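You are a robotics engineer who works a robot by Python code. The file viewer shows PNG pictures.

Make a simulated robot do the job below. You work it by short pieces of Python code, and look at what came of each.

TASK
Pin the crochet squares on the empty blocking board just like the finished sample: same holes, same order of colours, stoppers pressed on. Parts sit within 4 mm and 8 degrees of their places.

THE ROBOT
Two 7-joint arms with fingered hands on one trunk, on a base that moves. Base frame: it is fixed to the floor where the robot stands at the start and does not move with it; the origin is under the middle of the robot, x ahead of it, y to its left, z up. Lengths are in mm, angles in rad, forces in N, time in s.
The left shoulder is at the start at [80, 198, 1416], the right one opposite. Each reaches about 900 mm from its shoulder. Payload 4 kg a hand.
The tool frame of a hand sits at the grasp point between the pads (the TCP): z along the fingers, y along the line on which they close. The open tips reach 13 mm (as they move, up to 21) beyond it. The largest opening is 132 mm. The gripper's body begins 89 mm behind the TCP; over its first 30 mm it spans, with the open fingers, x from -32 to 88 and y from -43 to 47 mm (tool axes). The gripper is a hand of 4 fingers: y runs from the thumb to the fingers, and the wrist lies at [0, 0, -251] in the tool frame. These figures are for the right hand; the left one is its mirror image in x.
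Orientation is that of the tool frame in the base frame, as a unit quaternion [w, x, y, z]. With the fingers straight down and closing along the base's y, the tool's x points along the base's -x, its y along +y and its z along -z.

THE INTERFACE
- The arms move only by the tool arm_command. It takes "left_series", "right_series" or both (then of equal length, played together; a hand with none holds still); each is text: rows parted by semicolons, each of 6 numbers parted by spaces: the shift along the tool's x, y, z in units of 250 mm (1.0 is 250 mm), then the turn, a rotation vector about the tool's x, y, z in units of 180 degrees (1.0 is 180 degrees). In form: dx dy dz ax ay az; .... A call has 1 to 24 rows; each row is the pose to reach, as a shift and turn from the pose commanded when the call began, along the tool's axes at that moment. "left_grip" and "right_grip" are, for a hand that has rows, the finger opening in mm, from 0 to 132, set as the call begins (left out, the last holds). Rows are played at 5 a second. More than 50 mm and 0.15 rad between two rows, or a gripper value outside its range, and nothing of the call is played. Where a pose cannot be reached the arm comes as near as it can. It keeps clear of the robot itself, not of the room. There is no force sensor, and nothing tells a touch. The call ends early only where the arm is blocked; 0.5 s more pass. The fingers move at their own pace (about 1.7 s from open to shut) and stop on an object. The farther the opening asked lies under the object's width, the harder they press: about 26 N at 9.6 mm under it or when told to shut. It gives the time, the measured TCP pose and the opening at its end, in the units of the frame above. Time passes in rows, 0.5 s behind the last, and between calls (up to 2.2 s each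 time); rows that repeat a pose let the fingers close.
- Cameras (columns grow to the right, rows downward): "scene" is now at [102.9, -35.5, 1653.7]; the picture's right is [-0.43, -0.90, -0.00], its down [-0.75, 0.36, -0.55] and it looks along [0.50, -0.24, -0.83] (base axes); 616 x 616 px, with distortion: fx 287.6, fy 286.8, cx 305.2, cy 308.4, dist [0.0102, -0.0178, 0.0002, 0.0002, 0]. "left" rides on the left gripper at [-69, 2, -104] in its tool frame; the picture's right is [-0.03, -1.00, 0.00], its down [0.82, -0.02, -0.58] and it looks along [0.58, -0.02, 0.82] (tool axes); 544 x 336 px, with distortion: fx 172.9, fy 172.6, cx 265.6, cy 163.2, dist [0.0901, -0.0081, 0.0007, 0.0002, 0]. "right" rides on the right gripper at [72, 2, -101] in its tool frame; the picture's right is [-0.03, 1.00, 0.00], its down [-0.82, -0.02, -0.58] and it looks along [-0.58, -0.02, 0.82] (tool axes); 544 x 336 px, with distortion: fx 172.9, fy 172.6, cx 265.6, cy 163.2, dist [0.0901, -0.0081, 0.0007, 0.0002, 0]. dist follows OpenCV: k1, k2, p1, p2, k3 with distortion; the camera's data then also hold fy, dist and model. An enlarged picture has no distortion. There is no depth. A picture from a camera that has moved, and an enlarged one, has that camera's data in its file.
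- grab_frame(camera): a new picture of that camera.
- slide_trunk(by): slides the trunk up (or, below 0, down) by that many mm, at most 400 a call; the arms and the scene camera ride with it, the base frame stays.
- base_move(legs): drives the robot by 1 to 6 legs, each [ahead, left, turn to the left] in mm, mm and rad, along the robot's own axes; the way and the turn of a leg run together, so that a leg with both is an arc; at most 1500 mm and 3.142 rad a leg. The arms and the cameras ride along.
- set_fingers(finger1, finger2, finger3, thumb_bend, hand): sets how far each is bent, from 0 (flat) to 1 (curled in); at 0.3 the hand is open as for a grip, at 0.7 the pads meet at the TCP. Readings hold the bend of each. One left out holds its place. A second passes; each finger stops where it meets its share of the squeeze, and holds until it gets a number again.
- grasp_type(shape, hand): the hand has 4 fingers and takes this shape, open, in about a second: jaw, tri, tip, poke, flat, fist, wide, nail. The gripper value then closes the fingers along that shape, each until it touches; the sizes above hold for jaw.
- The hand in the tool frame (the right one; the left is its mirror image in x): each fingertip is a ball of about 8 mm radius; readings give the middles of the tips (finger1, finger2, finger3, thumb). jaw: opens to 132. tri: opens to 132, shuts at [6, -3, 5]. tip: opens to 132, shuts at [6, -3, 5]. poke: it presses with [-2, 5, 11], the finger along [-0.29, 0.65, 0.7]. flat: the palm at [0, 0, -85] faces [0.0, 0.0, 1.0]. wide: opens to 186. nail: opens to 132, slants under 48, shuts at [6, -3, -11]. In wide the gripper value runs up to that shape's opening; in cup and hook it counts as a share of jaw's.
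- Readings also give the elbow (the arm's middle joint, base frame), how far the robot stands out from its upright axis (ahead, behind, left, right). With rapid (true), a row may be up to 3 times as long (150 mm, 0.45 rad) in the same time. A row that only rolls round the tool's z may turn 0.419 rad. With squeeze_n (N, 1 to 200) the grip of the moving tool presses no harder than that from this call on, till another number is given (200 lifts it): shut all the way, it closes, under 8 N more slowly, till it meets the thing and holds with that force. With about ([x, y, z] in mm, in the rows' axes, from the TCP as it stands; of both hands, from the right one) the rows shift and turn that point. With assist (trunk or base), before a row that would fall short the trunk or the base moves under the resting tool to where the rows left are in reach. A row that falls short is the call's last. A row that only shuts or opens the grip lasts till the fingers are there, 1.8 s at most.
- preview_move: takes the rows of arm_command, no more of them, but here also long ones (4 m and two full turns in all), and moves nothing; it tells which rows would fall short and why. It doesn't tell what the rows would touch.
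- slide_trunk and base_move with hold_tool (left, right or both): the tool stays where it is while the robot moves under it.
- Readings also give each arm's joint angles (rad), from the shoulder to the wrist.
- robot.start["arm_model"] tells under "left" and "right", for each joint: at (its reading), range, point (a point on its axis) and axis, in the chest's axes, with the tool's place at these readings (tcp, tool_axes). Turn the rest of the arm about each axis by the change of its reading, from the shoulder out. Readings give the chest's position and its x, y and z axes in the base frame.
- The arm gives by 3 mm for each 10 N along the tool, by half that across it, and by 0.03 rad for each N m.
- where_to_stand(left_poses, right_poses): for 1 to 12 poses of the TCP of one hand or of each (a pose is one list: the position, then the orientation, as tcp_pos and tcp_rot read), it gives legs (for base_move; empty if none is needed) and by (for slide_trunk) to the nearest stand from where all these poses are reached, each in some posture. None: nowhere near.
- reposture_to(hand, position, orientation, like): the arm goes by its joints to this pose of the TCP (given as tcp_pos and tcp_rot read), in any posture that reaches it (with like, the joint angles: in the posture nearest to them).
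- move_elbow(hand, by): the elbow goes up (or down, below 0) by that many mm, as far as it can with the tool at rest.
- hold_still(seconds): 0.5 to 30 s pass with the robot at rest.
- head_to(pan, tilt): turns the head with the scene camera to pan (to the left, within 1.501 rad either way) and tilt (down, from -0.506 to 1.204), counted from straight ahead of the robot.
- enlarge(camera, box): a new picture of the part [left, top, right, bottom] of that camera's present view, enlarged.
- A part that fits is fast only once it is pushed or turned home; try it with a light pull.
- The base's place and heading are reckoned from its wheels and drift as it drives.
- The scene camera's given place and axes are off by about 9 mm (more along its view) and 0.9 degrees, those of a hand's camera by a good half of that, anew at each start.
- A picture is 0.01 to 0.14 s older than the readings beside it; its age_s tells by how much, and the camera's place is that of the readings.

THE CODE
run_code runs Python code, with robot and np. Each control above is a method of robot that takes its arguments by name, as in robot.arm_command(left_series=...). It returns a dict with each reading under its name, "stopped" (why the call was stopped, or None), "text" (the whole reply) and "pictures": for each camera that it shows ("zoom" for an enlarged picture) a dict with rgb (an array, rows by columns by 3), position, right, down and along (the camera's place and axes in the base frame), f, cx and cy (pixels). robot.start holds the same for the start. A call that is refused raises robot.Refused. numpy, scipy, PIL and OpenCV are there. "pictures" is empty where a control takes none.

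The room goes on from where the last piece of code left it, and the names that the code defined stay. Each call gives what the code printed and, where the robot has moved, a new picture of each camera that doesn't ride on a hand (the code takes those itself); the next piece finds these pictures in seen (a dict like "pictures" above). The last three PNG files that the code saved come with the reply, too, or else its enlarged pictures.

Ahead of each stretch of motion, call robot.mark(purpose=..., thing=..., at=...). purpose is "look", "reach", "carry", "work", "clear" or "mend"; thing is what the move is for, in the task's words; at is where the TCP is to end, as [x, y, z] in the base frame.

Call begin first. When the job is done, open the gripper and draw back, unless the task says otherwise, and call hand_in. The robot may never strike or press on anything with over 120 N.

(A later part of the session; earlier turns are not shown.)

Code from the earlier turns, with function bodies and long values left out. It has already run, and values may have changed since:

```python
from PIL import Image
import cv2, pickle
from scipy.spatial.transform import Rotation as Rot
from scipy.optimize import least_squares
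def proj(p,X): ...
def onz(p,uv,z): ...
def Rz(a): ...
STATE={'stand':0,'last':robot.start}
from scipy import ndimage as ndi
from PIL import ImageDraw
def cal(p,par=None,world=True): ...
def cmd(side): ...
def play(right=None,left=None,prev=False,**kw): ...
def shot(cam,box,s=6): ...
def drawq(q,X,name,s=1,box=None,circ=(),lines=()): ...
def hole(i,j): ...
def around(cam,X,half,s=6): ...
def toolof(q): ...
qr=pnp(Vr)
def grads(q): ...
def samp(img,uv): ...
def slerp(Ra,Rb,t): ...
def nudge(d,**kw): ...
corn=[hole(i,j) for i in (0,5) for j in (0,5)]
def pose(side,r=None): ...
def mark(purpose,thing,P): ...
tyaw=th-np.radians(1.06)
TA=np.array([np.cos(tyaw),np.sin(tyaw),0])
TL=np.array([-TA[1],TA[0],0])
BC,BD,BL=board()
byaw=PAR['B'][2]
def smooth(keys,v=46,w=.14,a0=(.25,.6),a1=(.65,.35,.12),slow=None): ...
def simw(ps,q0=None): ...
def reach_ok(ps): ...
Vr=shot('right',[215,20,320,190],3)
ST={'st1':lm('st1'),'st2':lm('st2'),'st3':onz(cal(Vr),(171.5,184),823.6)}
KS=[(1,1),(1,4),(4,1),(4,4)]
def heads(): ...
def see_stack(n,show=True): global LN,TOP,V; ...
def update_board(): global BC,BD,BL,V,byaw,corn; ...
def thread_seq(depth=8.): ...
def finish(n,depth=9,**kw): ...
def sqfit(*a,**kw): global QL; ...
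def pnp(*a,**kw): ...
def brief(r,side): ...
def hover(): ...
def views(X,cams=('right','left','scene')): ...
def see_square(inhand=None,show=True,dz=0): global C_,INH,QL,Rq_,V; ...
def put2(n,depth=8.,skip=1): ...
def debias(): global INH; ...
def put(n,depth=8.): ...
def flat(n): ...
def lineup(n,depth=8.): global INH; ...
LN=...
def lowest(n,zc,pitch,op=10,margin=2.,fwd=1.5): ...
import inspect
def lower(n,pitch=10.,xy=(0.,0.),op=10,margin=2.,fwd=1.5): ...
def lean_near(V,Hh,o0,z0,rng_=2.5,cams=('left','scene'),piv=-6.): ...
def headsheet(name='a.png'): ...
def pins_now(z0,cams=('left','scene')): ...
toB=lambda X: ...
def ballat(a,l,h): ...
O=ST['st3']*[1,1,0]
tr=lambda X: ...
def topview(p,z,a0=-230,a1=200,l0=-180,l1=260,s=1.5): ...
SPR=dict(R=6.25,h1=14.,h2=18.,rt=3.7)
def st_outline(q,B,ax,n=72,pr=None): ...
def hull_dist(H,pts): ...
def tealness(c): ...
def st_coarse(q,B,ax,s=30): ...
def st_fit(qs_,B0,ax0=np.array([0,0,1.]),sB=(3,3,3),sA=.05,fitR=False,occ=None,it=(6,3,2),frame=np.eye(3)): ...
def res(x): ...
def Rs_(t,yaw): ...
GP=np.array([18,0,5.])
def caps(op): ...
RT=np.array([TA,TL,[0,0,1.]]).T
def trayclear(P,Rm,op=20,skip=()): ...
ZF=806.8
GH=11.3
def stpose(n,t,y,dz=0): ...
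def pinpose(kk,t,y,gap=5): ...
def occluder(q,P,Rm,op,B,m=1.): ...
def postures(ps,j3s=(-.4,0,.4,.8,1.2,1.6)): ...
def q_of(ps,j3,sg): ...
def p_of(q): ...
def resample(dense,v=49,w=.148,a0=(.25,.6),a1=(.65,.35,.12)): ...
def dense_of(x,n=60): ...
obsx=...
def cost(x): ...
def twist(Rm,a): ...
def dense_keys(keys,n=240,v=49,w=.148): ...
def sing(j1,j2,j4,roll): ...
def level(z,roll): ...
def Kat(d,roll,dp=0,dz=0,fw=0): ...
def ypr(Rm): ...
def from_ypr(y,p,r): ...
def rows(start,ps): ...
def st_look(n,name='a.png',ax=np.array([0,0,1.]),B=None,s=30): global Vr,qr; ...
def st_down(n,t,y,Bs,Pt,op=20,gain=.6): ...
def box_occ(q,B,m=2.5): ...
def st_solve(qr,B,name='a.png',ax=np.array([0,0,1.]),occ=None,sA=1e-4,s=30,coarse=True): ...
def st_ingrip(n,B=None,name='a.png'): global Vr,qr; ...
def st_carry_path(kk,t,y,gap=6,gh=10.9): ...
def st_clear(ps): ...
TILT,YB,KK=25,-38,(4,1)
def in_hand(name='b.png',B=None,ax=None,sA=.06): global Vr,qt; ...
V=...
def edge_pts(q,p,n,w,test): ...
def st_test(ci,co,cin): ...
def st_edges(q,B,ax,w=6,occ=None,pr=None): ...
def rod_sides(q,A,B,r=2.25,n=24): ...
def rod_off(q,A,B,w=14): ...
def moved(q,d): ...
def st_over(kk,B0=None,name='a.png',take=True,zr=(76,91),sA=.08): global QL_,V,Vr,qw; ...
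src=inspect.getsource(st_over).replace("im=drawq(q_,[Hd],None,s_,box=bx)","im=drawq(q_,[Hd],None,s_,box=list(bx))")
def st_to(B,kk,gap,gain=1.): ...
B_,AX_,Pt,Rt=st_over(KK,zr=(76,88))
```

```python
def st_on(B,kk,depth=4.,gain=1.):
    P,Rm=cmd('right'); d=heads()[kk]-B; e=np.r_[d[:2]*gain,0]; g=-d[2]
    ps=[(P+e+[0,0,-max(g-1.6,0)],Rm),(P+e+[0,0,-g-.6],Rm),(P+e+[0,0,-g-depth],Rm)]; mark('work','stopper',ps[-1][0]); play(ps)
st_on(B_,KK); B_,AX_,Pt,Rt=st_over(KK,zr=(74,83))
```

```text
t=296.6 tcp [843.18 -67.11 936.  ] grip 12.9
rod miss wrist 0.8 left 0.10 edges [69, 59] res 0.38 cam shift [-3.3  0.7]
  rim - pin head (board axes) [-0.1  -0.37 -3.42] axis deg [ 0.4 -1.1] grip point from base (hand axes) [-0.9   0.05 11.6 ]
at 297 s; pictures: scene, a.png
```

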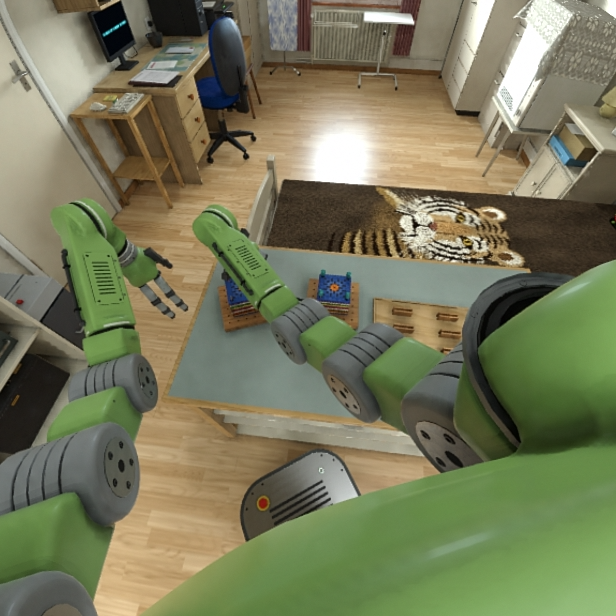

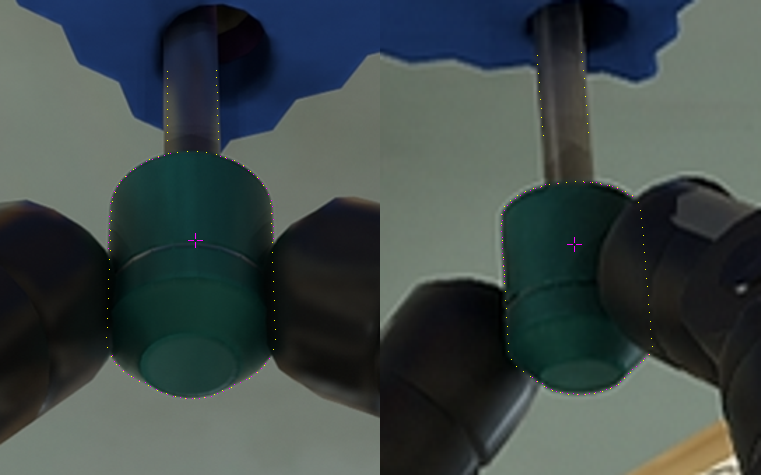

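```python
P,Rm=cmd('right'); tgt=hole(*KK)+[0,0,85-1.5]-.3*BD; d=tgt-B_
ps=[(P+d*[.4,.4,.45],Rm),(P+d*[.9,.9,.8],Rm),(P+d,Rm)]; mark('work','stopper',ps[-1][0]); play(ps)
LN[KK]=(-.3*BD)[:2]; B_,AX_,Pt,Rt=st_over(KK,zr=(72,79)); print(toB(B_)-toB(hole(*KK)))
```

```text
t=297.7 tcp [841.48 -67.61 927.8 ] grip 12.6
rod miss wrist 0.0 left 0.73 edges [51, 57] res 0.31 cam shift [-2.8  0.3]
  rim - pin head (board axes) [ 0.01  0.01 -9.76] axis deg [ 1.  -0.7] grip point from base (hand axes) [-0.95 -0.6   9.7 ]
[-0.29  0.01 85.24]
at 298 s; pictures: scene, a.png
```

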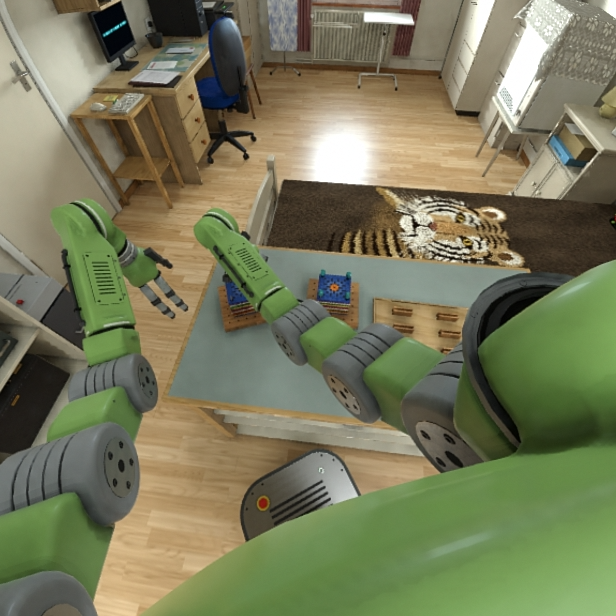

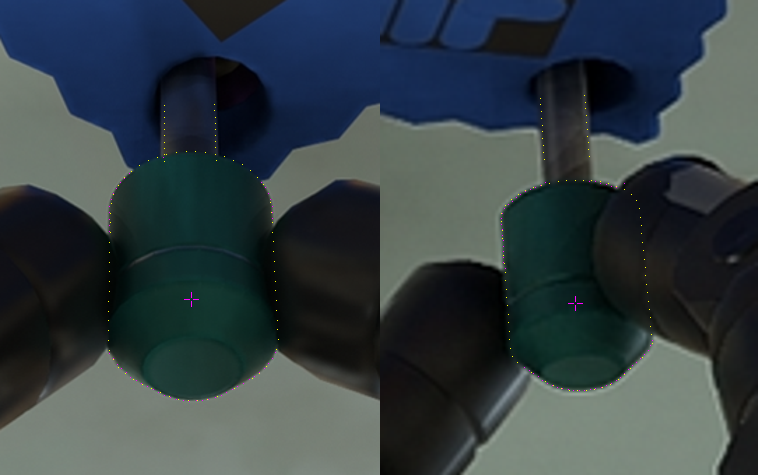

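```python
def avg_shot(cam,box,n=6):
    A=[shot(cam,box) for _ in range(n)]; p=dict(A[0]); p['rgb']=np.mean([a['rgb'].astype(np.float32) for a in A],0); p['sd']=np.std([a['rgb'].astype(np.float32) for a in A],0).mean(); return p
R0=avg_shot('right',[240,55,290,105]); print(R0['rgb'].shape,R0['sd'],STATE['last'].get('time'))
def enh(a,gain=12):
    g=a.mean(2); h=cv2.GaussianBlur(g,(0,0),.7)-cv2.GaussianBlur(g,(0,0),sigmaX=.7,sigmaY=9); return np.clip(128+gain*h,0,255).astype(np.uint8)
im=np.concatenate([np.clip(R0['rgb']*2,0,255).astype(np.uint8),np.repeat(enh(R0['rgb'],25)[...,None],3,2)],1); Image.fromarray(im).resize((im.shape[1]*2,im.shape[0]*2),Image.BICUBIC).save('a.png')
```

```text
(324, 531, 3) 4.696294 297.7
at 298 s; pictures: none, as the robot has not moved
```

View /tmp/a.png

```text
The path /tmp/a.png does not exist. Please provide a valid path.
```

```python
import os; print(os.getcwd())
Image.fromarray(im).resize((int(im.shape[1]*1.3),int(im.shape[0]*1.3)),Image.BICUBIC).save('b.png')
```

```text
/workdir/runs/start0
at 298 s; pictures: b.png
```

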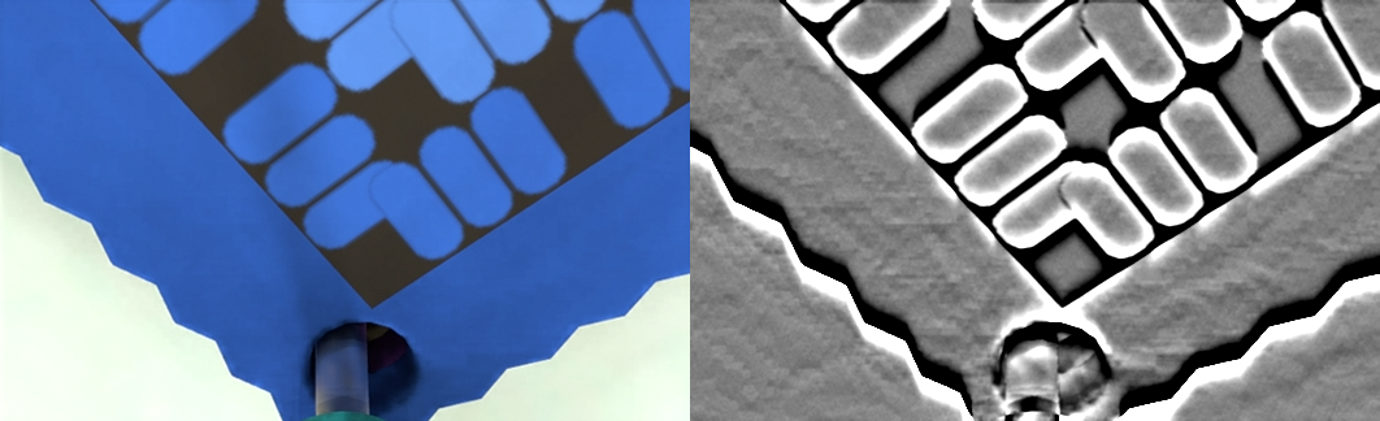

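```python
R0=avg_shot('right',[222,88,310,142],8)
def rodview(R_):
    qq_=cal(R_); a=R_['rgb']; return a
a=R0['rgb']; print(a.shape)
crop_=a[20:150,200:320]
im=np.concatenate([np.clip(crop_*2.5,0,255).astype(np.uint8),np.repeat(enh(crop_,30)[...,None],3,2)],1); Image.fromarray(im).resize((im.shape[1]*5,im.shape[0]*5),Image.BICUBIC).save('c.png')
```

```text
(329, 539, 3)
at 298 s; pictures: c.png
```

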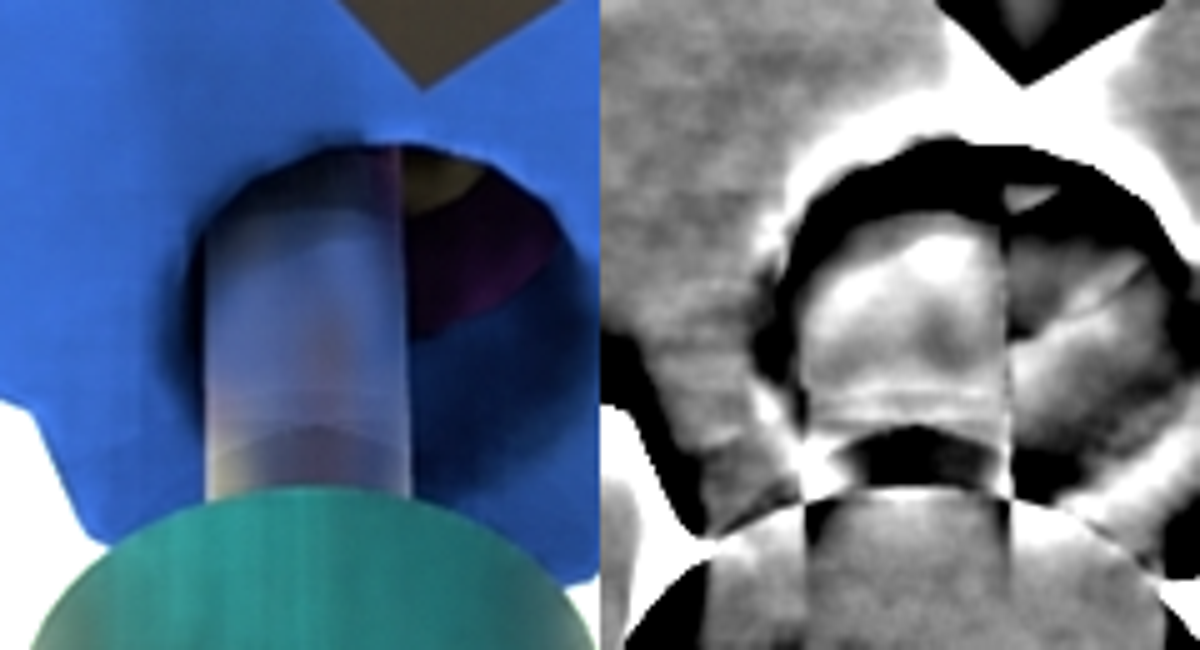

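```python
def st_lift_over(B,Pt,Rt,up=27.):
    P,Rm=cmd('right'); d=B+[0,0,up]-(Pt+Rt@GP)
    ps=[(P,Rm),(P+d*[.3,.3,.55],Rm),(P+d,Rm)]; mark('work','stopper',ps[-1][0]); play(ps,right_grip=17.5)
st_lift_over(B_,Pt,Rt)
B_,AX_,Pt,Rt=st_over(KK,B0=B_,zr=(72,79)); print(toB(B_)-toB(hole(*KK)))
```

```text
t=299.2 tcp [842.28 -66.41 944.1 ] grip 18.5
rod miss wrist 0.3 left 0.80 edges [89, 95] res 0.38 cam shift [-2. -0.]
  rim - pin head (board axes) [ 0.18 -0.15 -9.83] axis deg [-0.5  0.7] grip point from base (hand axes) [-0.12 -0.27 24.29]
[-0.12 -0.15 85.17]
at 299 s; pictures: scene, a.png
```

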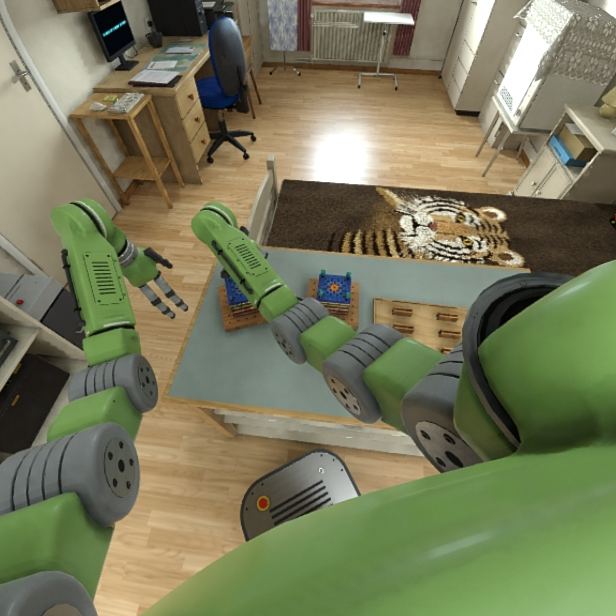

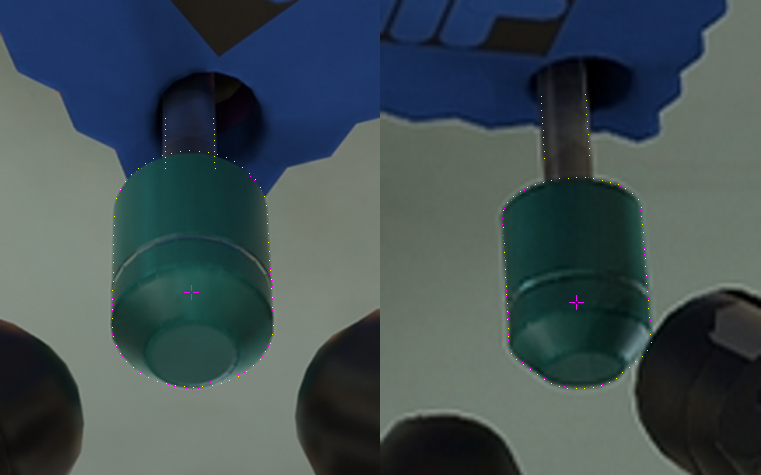

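```python
def st_press(B,Pt,Rt,over=9.,back=False):
    P,Rm=cmd('right'); g=Pt+Rt@GP-B; gap=g[2]-23.7; e=np.r_[-g[:2]*.7,0]; up=max(0,2-gap)
    ps=[(P+e+[0,0,z],Rm) for z in (up,up,-gap-.35*over,-gap-.8*over,-gap-over)]
    mark('work','stopper',ps[-1][0]); return play(ps,right_grip=0,squeeze_n=200)
r=st_press(B_,Pt,Rt); print(r['stopped'],r['right_fingertips'],'measured - commanded',Rz(-byaw)@(pose('right')[0]-cmd('right')[0]))
B2,AX2,Pt2,Rt2=st_over(KK,B0=B_,zr=(72,79)); print(toB(B2)-toB(hole(*KK)))
```

```text
t=300.5 tcp [842.48 -64.51 939.3 ] grip 0.2
None [[17.8, 8.3, 5.2], [-18.1, 7.0, 5.0], [-16.9, -4.9, 5.3], [18.1, -7.7, 5.3]] measured - commanded [1.28 0.04 4.82]
rod miss wrist 0.2 left 0.70 edges [36, 60] res 0.11 cam shift [ 0.3 -1.7]
  rim - pin head (board axes) [ -0.2    0.76 -10.19] axis deg [-0.4  1.4] grip point from base (hand axes) [ 0.5   0.86 19.73]
[-0.5   0.76 84.81]
at 301 s; pictures: scene, a.png
```

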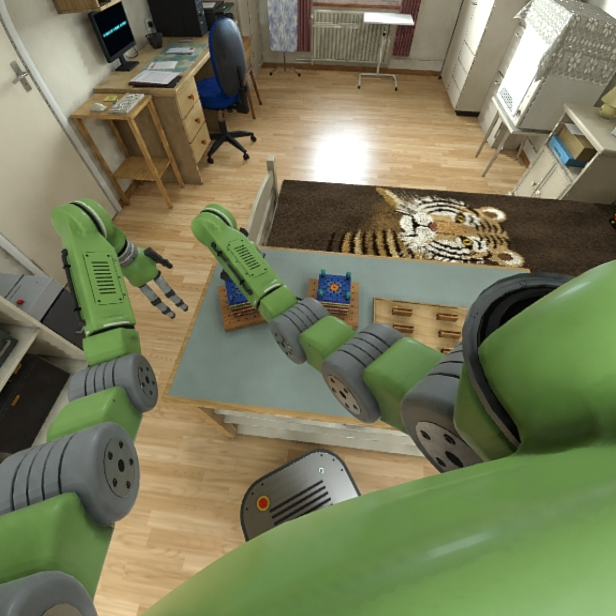

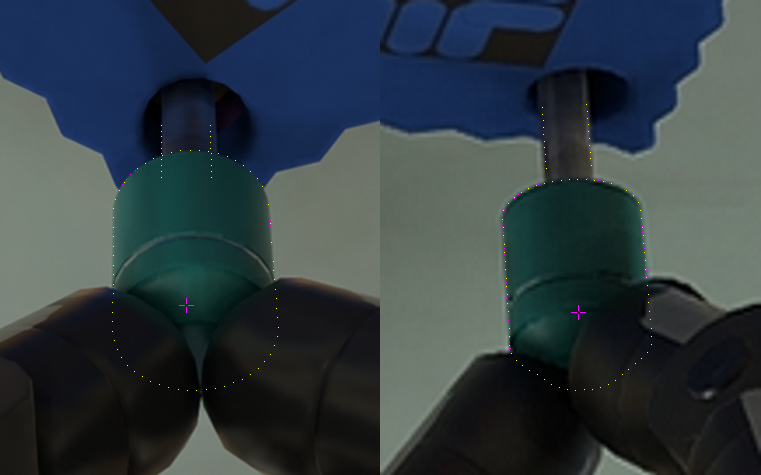

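```python
def st_go(n,t,y,pre=(),h=48,run=True):
    P,Rm=pre[-1] if pre else cmd('right'); end=stpose(n,t,y,h); Re=end[1]; a0=tr(P); a1=tr(end[0]); zc=974
    W=lambda a,l,z:O+a*TA+l*TL+[0,0,z]; am=max(a1[0],-20)
    K=[(P,Rm),(np.r_[P[:2],max(P[2]+14,953)],Rm),(np.r_[(P-40*TL)[:2],966],slerp(Rm,Re,.03)),(W(am*.3+a0[0]*.7,480,zc),slerp(Rm,Re,.25)),(W(am*.7+a0[0]*.3,290,zc),slerp(Rm,Re,.6)),(W(a1[0]*.6+am*.4,a1[1]*.75+62,end[0][2]+42),slerp(Rm,Re,.93)),end]
    ps=list(pre)+smooth(K,v=49,w=.148,a0=(.2,.55),a1=(.65,.35,.12)); print(len(ps),st_clear(ps[len(pre)+3:]),[np.round(q_,2).tolist() for q_ in simw(ps)[-9::4]])
    if not run or len(ps)>24 or not reach_ok(ps): return False
    mark('reach','stopper',end[0]); play(ps); return True
P,Rm=cmd('right'); pre=[(P-.8*BL+[0,0,-3.5],Rm),(P-.8*BL+[0,0,-4],Rm),(P-.8*BL+[0,0,6],Rm)]
obsx['pins']=(BC+[0,0,51],Rz(byaw),np.array([47,47,51.]))
ok=st_go('st3',35,-20,pre)
def st_state(done,name='c.png'):
    global V,TOP
    X=corn+[hole(i,j)+[0,0,108] for i in (1,4) for j in (1,4)]
    V={c:pnp(around(c,X,10),search=6) for c in ('left','scene')}
    C,Rq,ql_,sd=sqfit([V['left'],V['scene']],BC+[0,0,68.3]+BD,Rz(byaw),prior=(4,4,3,.04,.04,.04),coarse=4.5); TOP=(C,Rq); print('top square',np.round(toB(C),2),'turn %.1f'%np.degrees(Rot.from_matrix(Rz(-byaw)@Rq).as_rotvec())[2],ql_)
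    for kk in KS:
        if kk in done:
            B0=hole(*kk)+np.r_[LN[kk]*.9,85]; o=st_fit([V['left'],V['scene']],B0,sA=.03,it=(7,4,2,2)); print(' ',kk,'stopper rim',np.round(Rz(-byaw)@(o[0]-hole(*kk)),2),'axis',np.round(np.degrees(Rz(-byaw)@o[1])[:2],1),o[3],round(o[4],2)); LN[kk]=(o[0]-hole(*kk))[:2]/.9
        else:
            o,s=lean_near(V,hole(*kk),LN[kk],76,rng_=3.); LN[kk]=o; print(' ',kk,'pin',np.round(Rz(-byaw)[:2,:2]@o,1),np.round(s,2))
    ims=[]
    for c in ('scene','left'):
        q=V[c]; uv=proj(q,np.array([BC+Rz(byaw)@[a,b,z] for a in(-58,58) for b in(-58,58) for z in (0,72)]+[h+[0,0,9] for h in heads().values()])); lo=uv.min(0)-12; hi=uv.max(0)+12
        ims.append(drawq(q,[heads()[kk] for kk in KS if kk not in done],None,480/(hi[1]-lo[1]),box=(*lo,*hi)))
    out=Image.new('RGB',(sum(i.width for i in ims),max(i.height for i in ims))); out.paste(ims[0],(0,0)); out.paste(ims[1],(ims[0].width,0)); out.save(name)
DONE=[(4,1)]
if ok: update_board(); st_state(DONE); Bs,Pt,Rt=st_look('st3')
```

```text
21 {'sample': np.float64(17.3), 'pins': np.float64(63.9)} [[0.45, -0.24, 0.36, 2.12, 0.51, -2.16, -0.46], [1.11, -0.21, 0.16, 2.15, 0.67, -1.82, -1.15], [1.34, -0.07, 0.05, 1.94, 0.71, -1.62, -1.47]]
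 t=305.9 tcp [ 496.08 -628.65  880.2 ] grip 0.0
board [789.37 -20.58   2.44] moved [ 0.1   0.01 -0.05] 31 holes, median 0.08
top square [ 2.84  0.22 68.2 ] turn -1.8 [1.0, 1.0]
  (1, 1) pin [ 0.3 -0.4] [0.7 0.8]
  (1, 4) pin [2.4 0.1] [0.73 0.81]
  (4, 1) stopper rim [ 1.01 -3.65 84.97] axis [ 0.5 -2.1] [95, 101] 0.15
  (4, 4) pin [ 3.  -1.6] [0.72 0.75]
st3 match 0.76 edges [70] res 0.37 base by size [2.26 1.13 1.2 ] on floor [3.17 0.82 0.  ] axis [-0.  0.  1.]
at 306 s; pictures: scene, c.png, a.png
```

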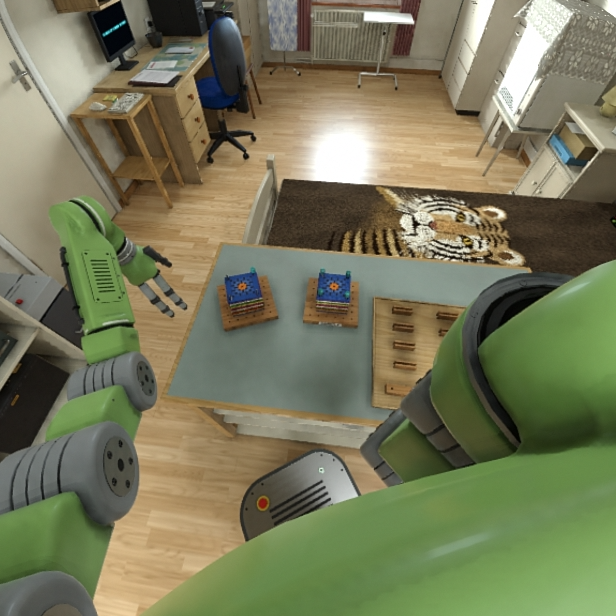

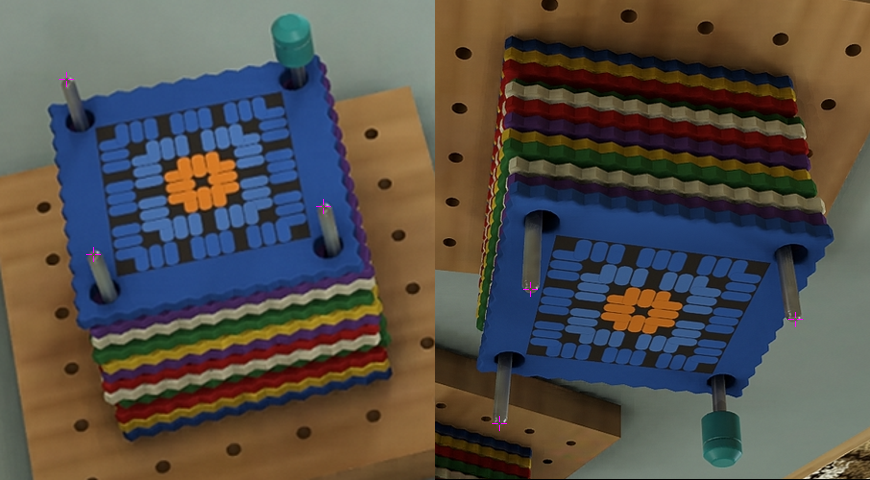

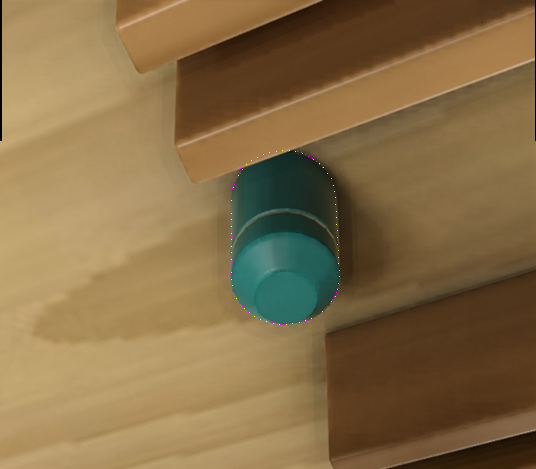

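```python
for uv in ((191,183),(331,456)): print(np.round(RT.T@(onz(qr,uv,ZF+20+.6)-Bs),1))
r=STATE['last']; print(r['chest position'],'true-cmd',RT.T@(Pt-cmd('right')[0]))
Bs0=Bs+.4*(onz(qr,proj(qr,Bs),ZF)-Bs); ST['st3'][:2]=Bs0[:2]; TILT=35
def st_down(n,t,y,Bs,Pt,op=20,gain=.6,dz=0.):
    Rm=Rs_(t,tyaw+np.radians(y)); Pc,Rc=cmd('right'); e=Pt-Pc; G=(np.r_[Bs[:2],ZF+GH+dz]-Rm@GP-gain*e,Rm)
    ps=[(G[0]+(Pc-G[0])*[f,f,g],Rm) for f,g in ((.7,.85),(.25,.52),(0,.24),(0,.07),(0,0))]
    mark('reach','stopper',G[0]); play(ps,right_grip=op,squeeze_n=3)
st_down('st3',35,-20,Bs0,Pt,gain=.8,dz=.7); Bs,Pt,Rt=st_ingrip('st3')
```

```text
[-20.   -3.6  19.4]
[26.9 -2.8 19.4]
[128.7, -68.7, 1346.3] true-cmd [ 3.94 -0.57  1.26]
 t=307.2 tcp [ 495.38 -625.55  834.  ] grip 20.1
st3 edges [33] res 0.16 grip point from the base (ahead,left,up): by size [ 1.77  1.15 12.04] by height [ 1.72  1.17 12.08] by place [ 0.09  1.02 12.08] [[17.6, 18.6, 5.1], [-17.9, 17.4, 5.0], [-18.2, -17.9, 4.8], [17.5, -17.2, 5.4]]
at 307 s; pictures: scene, a.png
```

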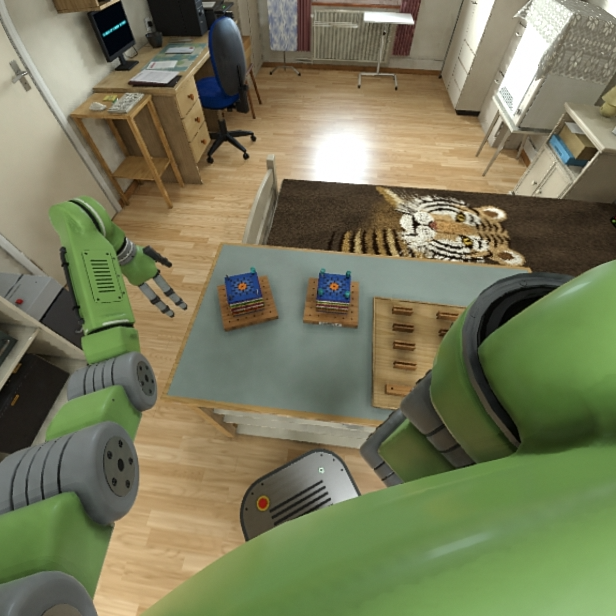

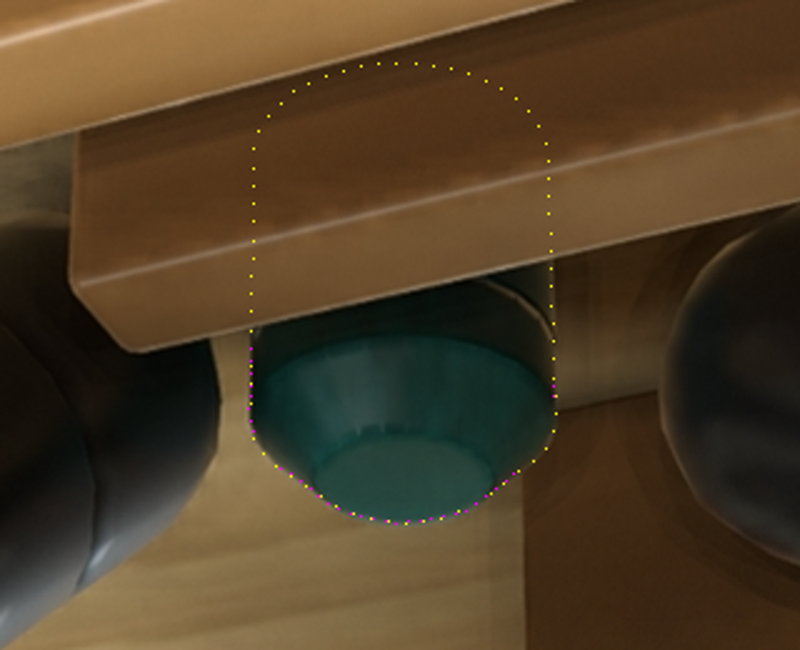

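```python
SPR['R']=6.79
def hand_axes(): Rm=cmd('right')[1]; l=Rm[:,1]*[1,1,0]; l/=np.linalg.norm(l); return np.cross(l,[0,0,1.]),l
hf,hl=hand_axes(); nudge(-1.8*hf-1.5*hl+[0,0,-.4]); Bs,Pt,Rt=st_ingrip('st3'); g=Pt+Rt@GP-Bs; print(g@hf,g@hl,g[2])
```

```text
t=307.9 tcp [ 494.28 -626.35  831.7 ] grip 20.4
st3 edges [34] res 0.24 grip point from the base (ahead,left,up): by size [-0.1  -0.09 11.2 ] by height [-1.02  0.25 11.94] by place [-2.33  0.04 11.94] [[17.6, 18.6, 5.1], [-18.4, 18.0, 5.6], [-18.2, -17.9, 4.8], [17.5, -17.2, 5.4]]
-0.059706208421656255 -0.11535017425347087 11.204093956290421
at 308 s; pictures: scene, a.png
```

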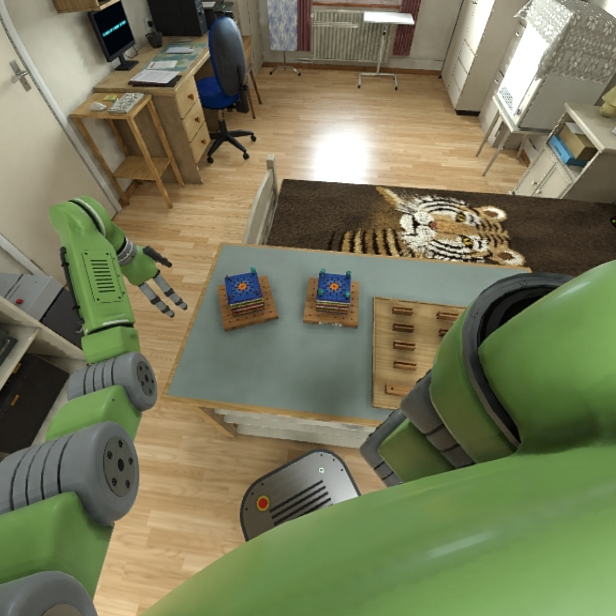

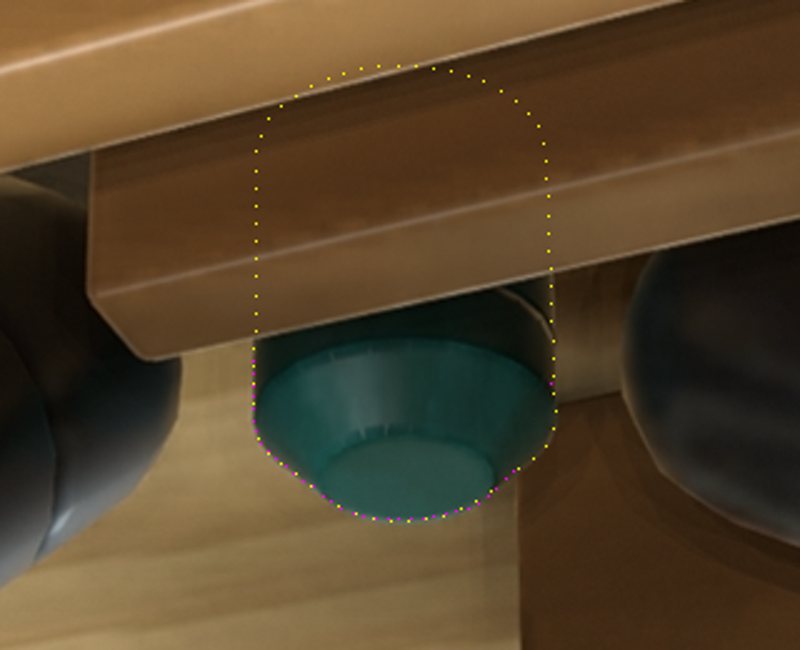

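```python
def st_carry_path(kk,t,y,gap=4,gh=11.2):
    P,Rm=cmd('right'); Re=Rs_(t,byaw+np.radians(y)); end=(heads()[kk]+[0,0,gap+gh]-Re@GP,Re); a0=tr(P); a1=tr(end[0]); zc=974+(t-25)*.3
    W=lambda a,l,z:O+a*TA+l*TL+[0,0,z]; am=max(a0[0],-20)
    K=[(P,Rm),(P+[0,0,28],Rm),(W(a0[0]*.6+am*.4,a0[1]*.8+45,915),slerp(Rm,Re,.1)),(W(am*.7+a1[0]*.3,290,zc),slerp(Rm,Re,.4)),(W(am*.3+a1[0]*.7,480,zc),slerp(Rm,Re,.75)),(end[0]-38*TL+[0,0,24],slerp(Rm,Re,.99)),(end[0]+[0,0,9],Re)]
    return smooth(K,v=49,w=.148,a0=(.12,.35,.7),a1=(.6,.25))+[(end[0]+[0,0,3],Re),end]
def st_take(kk,t,y):
    global TILT,KK,B_,AX_,Pt,Rt
    TILT,KK=t,kk; ps=st_carry_path(kk,t,y); print(len(ps),st_clear(ps[:-3]),[np.round(q_,2).tolist() for q_ in simw(ps)[3::6]])
    if len(ps)>24 or not reach_ok(ps): return False
    mark('carry','stopper',ps[-1][0]); play([cmd('right')],right_grip=11.4,squeeze_n=3); play(ps); B_,AX_,Pt,Rt=st_over(kk,zr=(76,88)); return True
st_take((4,4),35,-38)
```

```text
22 {'sample': np.float64(19.5), 'pins': np.float64(4.9)} [[1.23, -0.27, 0.31, 1.99, 0.7, -1.73, -1.31], [0.25, -0.36, 0.56, 2.01, 0.35, -2.08, -0.35], [-0.28, 0.3, 0.41, 1.32, 0.17, -2.11, 0.11], [-0.41, 0.81, 0.1, 0.76, -0.03, -1.77, 0.22]]
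 t=308.7 tcp [ 493.08 -626.35  831.8 ] grip 15.5
 t=313.6 tcp [841.29  12.09 949.4 ] grip 14.8
rod miss wrist 0.4 left 0.17 edges [57, 69] res 0.40 cam shift [-1.3  0.1]
  rim - pin head (board axes) [ 3.2  -0.81  7.5 ] axis deg [ 1.5 -1.8] grip point from base (hand axes) [-2.89 -0.19 10.54]
at 314 s; pictures: scene, a.png
```

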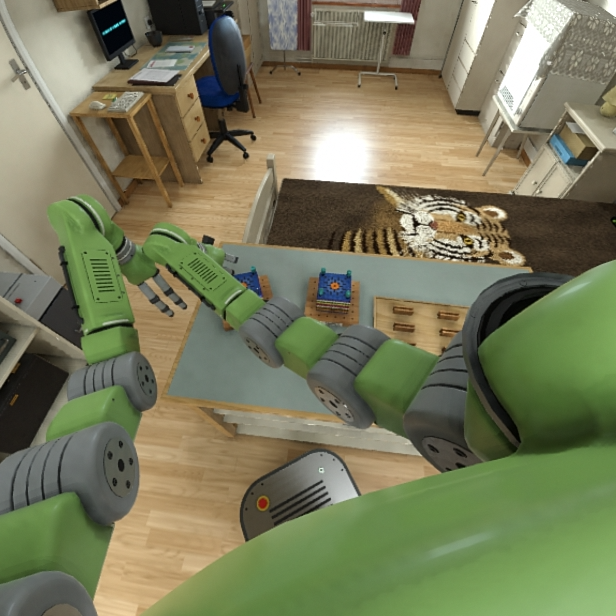

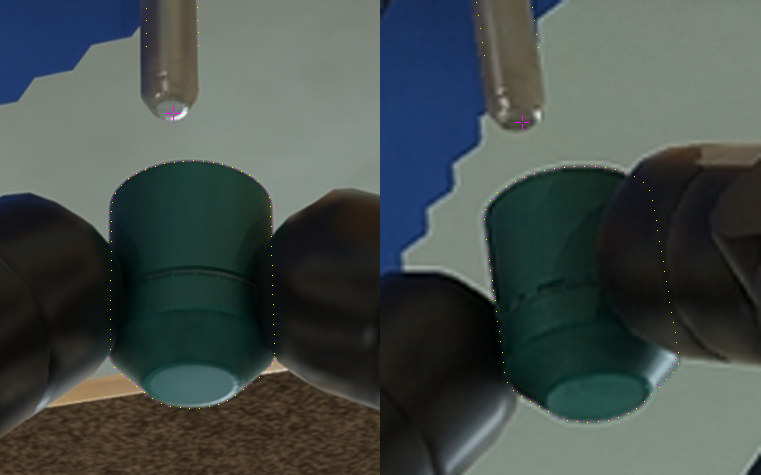

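```python
st_to(B_,KK,2.0); B_,AX_,Pt,Rt=st_over(KK,zr=(76,88))
```

```text
t=315.0 tcp [836.59  10.89 944.1 ] grip 12.7
rod miss wrist 0.1 left 0.17 edges [68, 61] res 0.50 cam shift [-1.3  0.2]
  rim - pin head (board axes) [-0.58 -2.02  0.66] axis deg [ 1. -1.] grip point from base (hand axes) [-3.98  0.01 11.58]
at 315 s; pictures: scene, a.png
```

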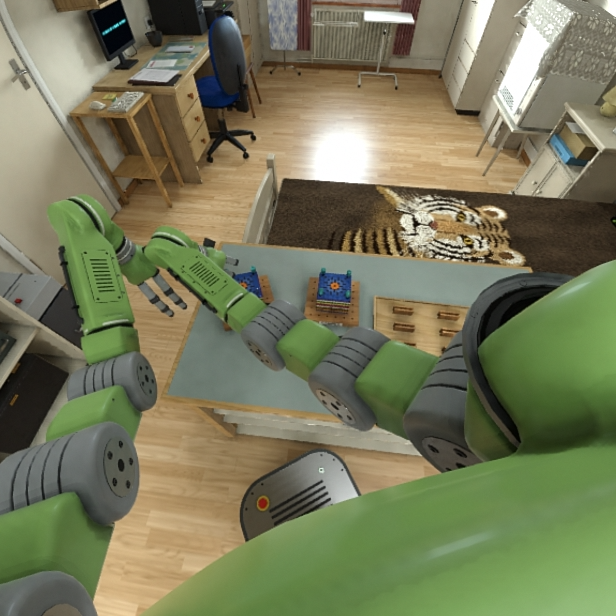

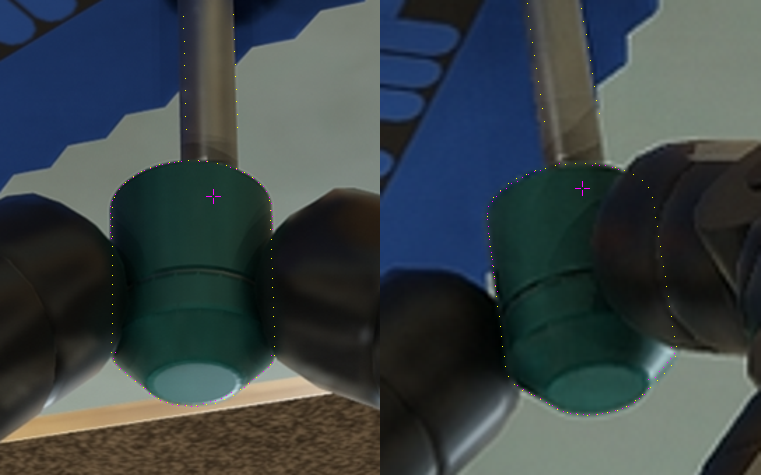

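```python
def wrist_pose():
    C,Rq=TOP; p=around('right',[C+Rq@[a,b,3] for a in(-49,49) for b in(-49,49)],4,s=3); q=cal(p)
    C2,R2,ql_,sd=sqfit([q],C,Rq,prior=(4,4,4,.006,.006,.006),coarse=4.5); Rc=Rq@R2.T
    pos=C+Rc@(q['position']-C2); Rn=Rc@q['_R']; print('  wrist pose by the square: shift',np.round(Rz(-byaw)@(pos-q['position']),2),'turn',np.round(np.degrees(Rot.from_matrix(Rc).as_rotvec()),2),ql_); return pos,Rn
def with_pose(p,pos,Rn): q=dict(p); q.update(position=pos,right=Rn[:,0],down=Rn[:,1],along=Rn[:,2],_R=Rn); return q
def avg_around(cam,X,half,n=5):
    p=around(cam,X,half); A=[p['rgb'].astype(np.float32)]
    for _ in range(n-1):
        a=around(cam,X,half)['rgb']
        if a.shape==A[0].shape: A.append(a.astype(np.float32))
    p['rgb']=np.clip(np.mean(A,0)+.5,0,255).astype(np.uint8); return p
WP=wrist_pose()
def st_test(ci,co,cin):
    return np.linalg.norm(ci-co)>22 and co.max()>58 and not tealness(co) and (cin[1]+6)/(cin[0]+6)>1.15 and cin[2]<cin[1]*1.15
Wf=avg_shot('right',[222,70,310,165],4); Wf['rgb']=np.clip(Wf['rgb']+.5,0,255).astype(np.uint8); QW=with_pose(Wf,*WP)
Lq=V['left']; uv=proj(Lq,heads()[KK]); 
g=robot.grab_frame(camera='left')['pictures']['left']; g.update(cam='left',stand=STATE['stand']); u0=proj(cal(g),heads()[KK]); Lf=avg_shot('left',[u0[0]-44,u0[1]-27,u0[0]+44,u0[1]+27],6); Lf['rgb']=np.clip(Lf['rgb']+.5,0,255).astype(np.uint8); QLf=with_pose(Lf,Lq['position'],Lq['_R'])
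Hd=heads()[KK]; H0=hole(*KK)+[0,0,-6]; axp=(Hd-H0)/101; A,Bp=H0+axp*80,H0+axp*96
print('rod miss',Rz(-byaw)@rod_off(QW,A,Bp,w=20),Rz(-byaw)@rod_off(QLf,A,Bp,w=5))
for R_ in (6.75,6.79):
    SPR['R']=R_; o=st_fit([QW,QLf],B_,AX_,sA=.05,fitR=(R_==6.79),it=(14,8,4,2,2)); print(np.round(Rz(-byaw)@(o[0]-Hd),2),np.round(np.degrees(Rz(-byaw)@o[1])[:2],1),round(o[2],3),o[3],round(o[4],2))
ims=[]
for q_,e,r_,s_ in zip((QW,QLf),o[5],(170,68),(2,5)):
    uv=proj(q_,o[0]+o[1]*2); bx=np.array([uv[0]-r_*.7,uv[1]-r_,uv[0]+r_*.7,uv[1]+r_]).astype(int); q2=dict(q_,rgb=np.clip(q_['rgb']*1.5,0,255).astype(np.uint8)); im=drawq(q2,[Hd],None,s_,box=list(bx)); dd=ImageDraw.Draw(im); c,a_,b_=rod_sides(q_,A,Bp,n=10)
    for pts,col in ((np.r_[st_outline(q_,o[0],o[1])[0],a_,b_],(255,255,0)),(e,(255,0,255))):
        for p_ in (pts-bx[:2]+.5)*s_-.5: dd.point([round(p_[0]),round(p_[1])],fill=col)
    ims.append(im)
out=Image.new('RGB',(sum(i.width for i in ims),ims[0].height)); out.paste(ims[0],(0,0)); out.paste(ims[1],(ims[0].width,0)); out.save('b.png')
```

```text
wrist pose by the square: shift [-0.69  0.72  0.32] turn [-0.01  0.08 -0.05] [0.99]
rod miss [-0.22 -0.29  0.  ] [-0.16 -0.07  0.  ]
[-0.79 -1.61  1.1 ] [ 0.7 -0.9] 6.75 [57, 57] 0.4
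[-1.04 -1.36  1.22] [ 1.4 -1.7] 6.666 [57, 59] 0.45
at 315 s; pictures: b.png
```

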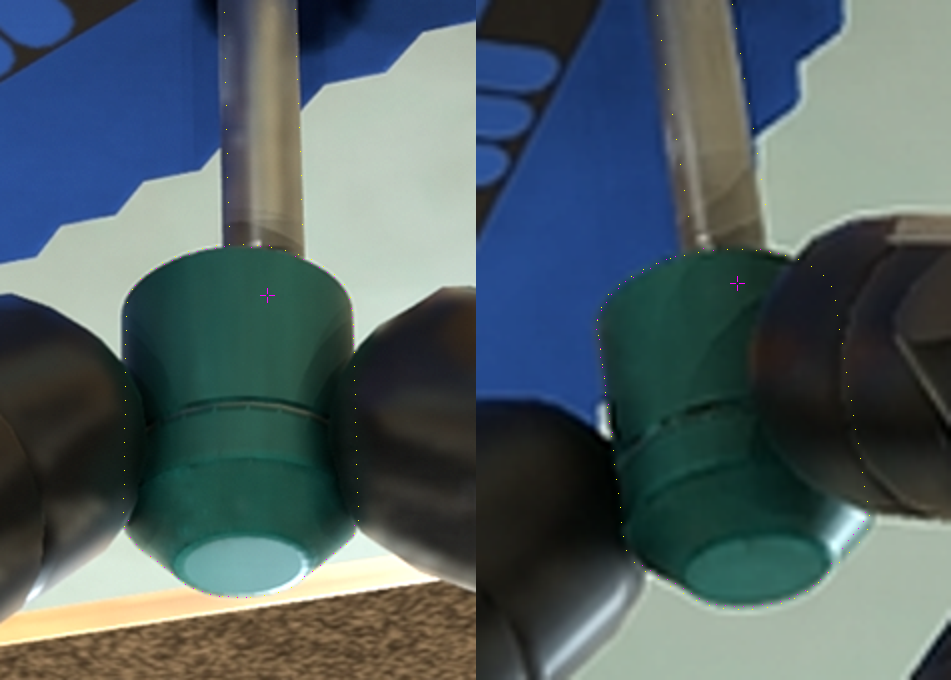

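```python
def rod_edges(q,A,B,w=3):
    c,a,b=rod_sides(q,A,B,n=30); n=a-c; n/=np.linalg.norm(n,axis=1)[:,None]; t=lambda ci,co,cin:np.linalg.norm(ci-co)>14
    return edge_pts(q,a,n,w,t),edge_pts(q,b,-n,w,t)
def rod_res(q,A,B,E,r=2.25):
    c,a,b=rod_sides(q,A,B,r,n=2); out=[]
    for l,e,sg in zip((a,b),E,(1,-1)):
        n=l[0]-c[0]; d=l[1]-l[0]; m=np.array([d[1],-d[0]])/np.linalg.norm(d); m*=np.sign(m@n)
        if len(e): out.append((e-l[0])@m)
    return np.concatenate(out) if out else np.zeros(0)
def joint_fit(QW,QLf,kk,B0,ax0,zr,sW=.4,sA=.04,name='b.png'):
    H0=hole(*kk)+[0,0,-6]; x=np.zeros(14); sg=np.array([3,3,3,sA,sA,sW,sW,sW,.25,.25,.25,.5,.5,.04]); R0=6.75
    a=np.cross(ax0,[1,0,0]); a/=np.linalg.norm(a); b=np.cross(ax0,a)
    def un(x):
        Hd=heads()[kk]+np.r_[x[11:13],0]; axp=(Hd-H0)/101
        return B0+x[:3],ax0+x[3]*a+x[4]*b,[moved(QW,x[5:8]),moved(QLf,x[8:11])],H0+axp*(zr[0]+6),H0+axp*(zr[1]+6),Hd,dict(SPR,R=R0+x[13])
    for ws,wr in (((16,5),(8,3)),((9,3),(5,2)),((4,2),(3,2)),((3,2),(2,1.5))):
        B,ax,Q,A,Bp,Hd,pr=un(x); E=[st_edges(q_,B,ax,w,pr=pr) for q_,w in zip(Q,ws)]; ER=[rod_edges(q_,A,Bp,w) for q_,w in zip(Q,wr)]
        def res(x):
            B,ax,Q,A,Bp,Hd,pr=un(x)
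            return np.concatenate([hull_dist(st_outline(q_,B,ax,pr=pr)[2],e)/s_ for q_,e,s_ in zip(Q,E,(1.5,.7)) if len(e)]+[rod_res(q_,A,Bp,e)/s_ for q_,e,s_ in zip(Q,ER,(1.5,.7))]+[x/sg])
        s=least_squares(res,x,x_scale=sg,loss='soft_l1',jac='3-point'); x=s.x
    B,ax,Q,A,Bp,Hd,pr=un(x); ax=ax/np.linalg.norm(ax); Pt,Rt=toolof(Q[0]); Hr=Rz(-np.arctan2(-Rt[1,0],-Rt[0,0]))
    print('  edges',[len(e) for e in E],[(len(e[0]),len(e[1])) for e in ER],'wrist shift',np.round(x[5:8],2),'left',np.round(x[8:11],2),'pin',np.round(x[11:13],2),'R %.2f'%pr['R'])
    print('  rim - pin head (board axes)',np.round(Rz(-byaw)@(B-Hd),2),'axis deg',np.round(np.degrees((Rz(-byaw)@ax)[:2]),1),'grip point from base (hand axes)',np.round(Hr@(Pt+Rt@GP-B),2))
    ims=[]
    for q_,e,er,r_,s_ in zip(Q,E,ER,(170,68),(1.6,4)):
        uv=proj(q_,B+ax*2); bx=np.array([uv[0]-r_*.7,uv[1]-r_,uv[0]+r_*.7,uv[1]+r_]).astype(int); q2=dict(q_,rgb=np.clip(q_['rgb']*1.5,0,255).astype(np.uint8)); im=drawq(q2,[Hd],None,s_,box=list(bx)); dd=ImageDraw.Draw(im); c,a_,b_=rod_sides(q_,A,Bp,n=10)
        for pts,col in ((np.r_[st_outline(q_,B,ax,pr=pr)[0],a_,b_],(255,255,0)),(np.r_[e,er[0],er[1]],(255,0,255))):
            for p_ in (pts-bx[:2]+.5)*s_-.5: dd.point([round(p_[0]),round(p_[1])],fill=col)
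        ims.append(im)
    out=Image.new('RGB',(sum(i.width for i in ims),ims[0].height)); out.paste(ims[0],(0,0)); out.paste(ims[1],(ims[0].width,0)); out.save(name)
    return B,ax,Pt,Rt,Hd
SPR['R']=6.75
B_,AX_,Pt,Rt,Hd=joint_fit(QW,QLf,KK,o[0],o[1],(76,90))
```

```text
edges [61, 58] [(11, 8), (29, 18)] wrist shift [-0.2  -0.13 -0.16] left [-0.03  0.14  0.07] pin [ 0.19 -0.53] R 6.71
  rim - pin head (board axes) [-1.04 -1.27  0.73] axis deg [ 1.5 -1.9] grip point from base (hand axes) [-3.45 -0.08 11.33]
at 315 s; pictures: b.png
```

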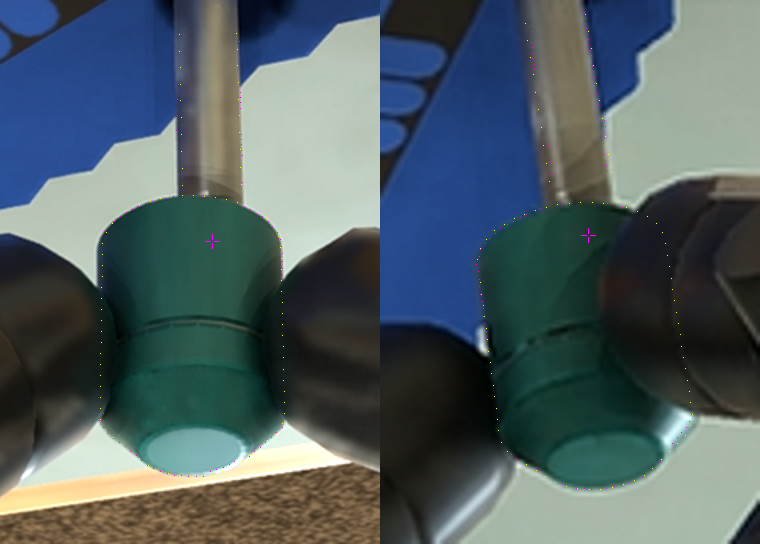

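```python
def st_meas(kk,B0,ax0,zr=(76,90),name='b.png',n=3):
    global QW,QLf,V
    WP=wrist_pose(); V=views(corn+[hole(*kk)+[0,0,125]],('left',)); Lq=V['left']
    f=lambda p:dict(p,rgb=np.clip(p['rgb']+.5,0,255).astype(np.uint8))
    QW=with_pose(f(avg_shot('right',[222,60,310,165],n)),*WP)
    g=robot.grab_frame(camera='left')['pictures']['left']; g.update(cam='left',stand=STATE['stand']); u0=proj(cal(g),heads()[kk])
    QLf=with_pose(f(avg_shot('left',[u0[0]-44,u0[1]-27,u0[0]+44,u0[1]+27],n+1)),Lq['position'],Lq['_R'])
    if B0 is None or ax0 is None or isinstance(B0,tuple):
        Pt,Rt=toolof(QW); up=Rs_(TILT,0).T@[0,0,1.]; ax0=Rt@up; B0=Pt+Rt@(B0[0] if isinstance(B0,tuple) else GP-up*11)
        B0=st_coarse(QW,B0,ax0,24)[0]
    return joint_fit(QW,QLf,kk,B0,ax0,zr,name=name)
BT=Rt.T@(B_-Pt); d=Hd-B_; hf,hl=hand_axes()
mark('work','stopper',cmd('right')[0]); nudge(np.r_[d[:2]*.9,.5]-.2*hf)
B_,AX_,Pt,Rt,Hd=st_meas(KK,(BT,),None); BT=Rt.T@(B_-Pt)
def st_on(B,Hd,depth=4.,gain=.8):
    P,Rm=cmd('right'); d=Hd-B; e=np.r_[d[:2]*gain,0]; g=-d[2]
    ps=([(P+e+[0,0,-(g-1.6)],Rm)] if g>2 else [])+[(P+e+[0,0,-g-.8],Rm),(P+e+[0,0,-g-depth],Rm)]; mark('work','stopper',ps[-1][0]); play(ps)
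if np.linalg.norm((Hd-B_)[:2])<.7:
    st_on(B_,Hd); B_,AX_,Pt,Rt,Hd=st_meas(KK,(BT,),None,zr=(74,85),name='c.png')
```

```text
t=315.7 tcp [837.99  12.19 943.8 ] grip 12.2
  wrist pose by the square: shift [-0.99  0.98  0.96] turn [ 0.02  0.07 -0.07] [0.99]
  edges [57, 60] [(25, 11), (29, 26)] wrist shift [ 0.02 -0.12 -0.28] left [-0.    0.22  0.1 ] pin [ 0.23 -0.32] R 6.66
  rim - pin head (board axes) [-0.36  0.69  1.12] axis deg [ 0.8 -2.2] grip point from base (hand axes) [-2.92 -0.31 10.65]
at 316 s; pictures: scene, b.png
```

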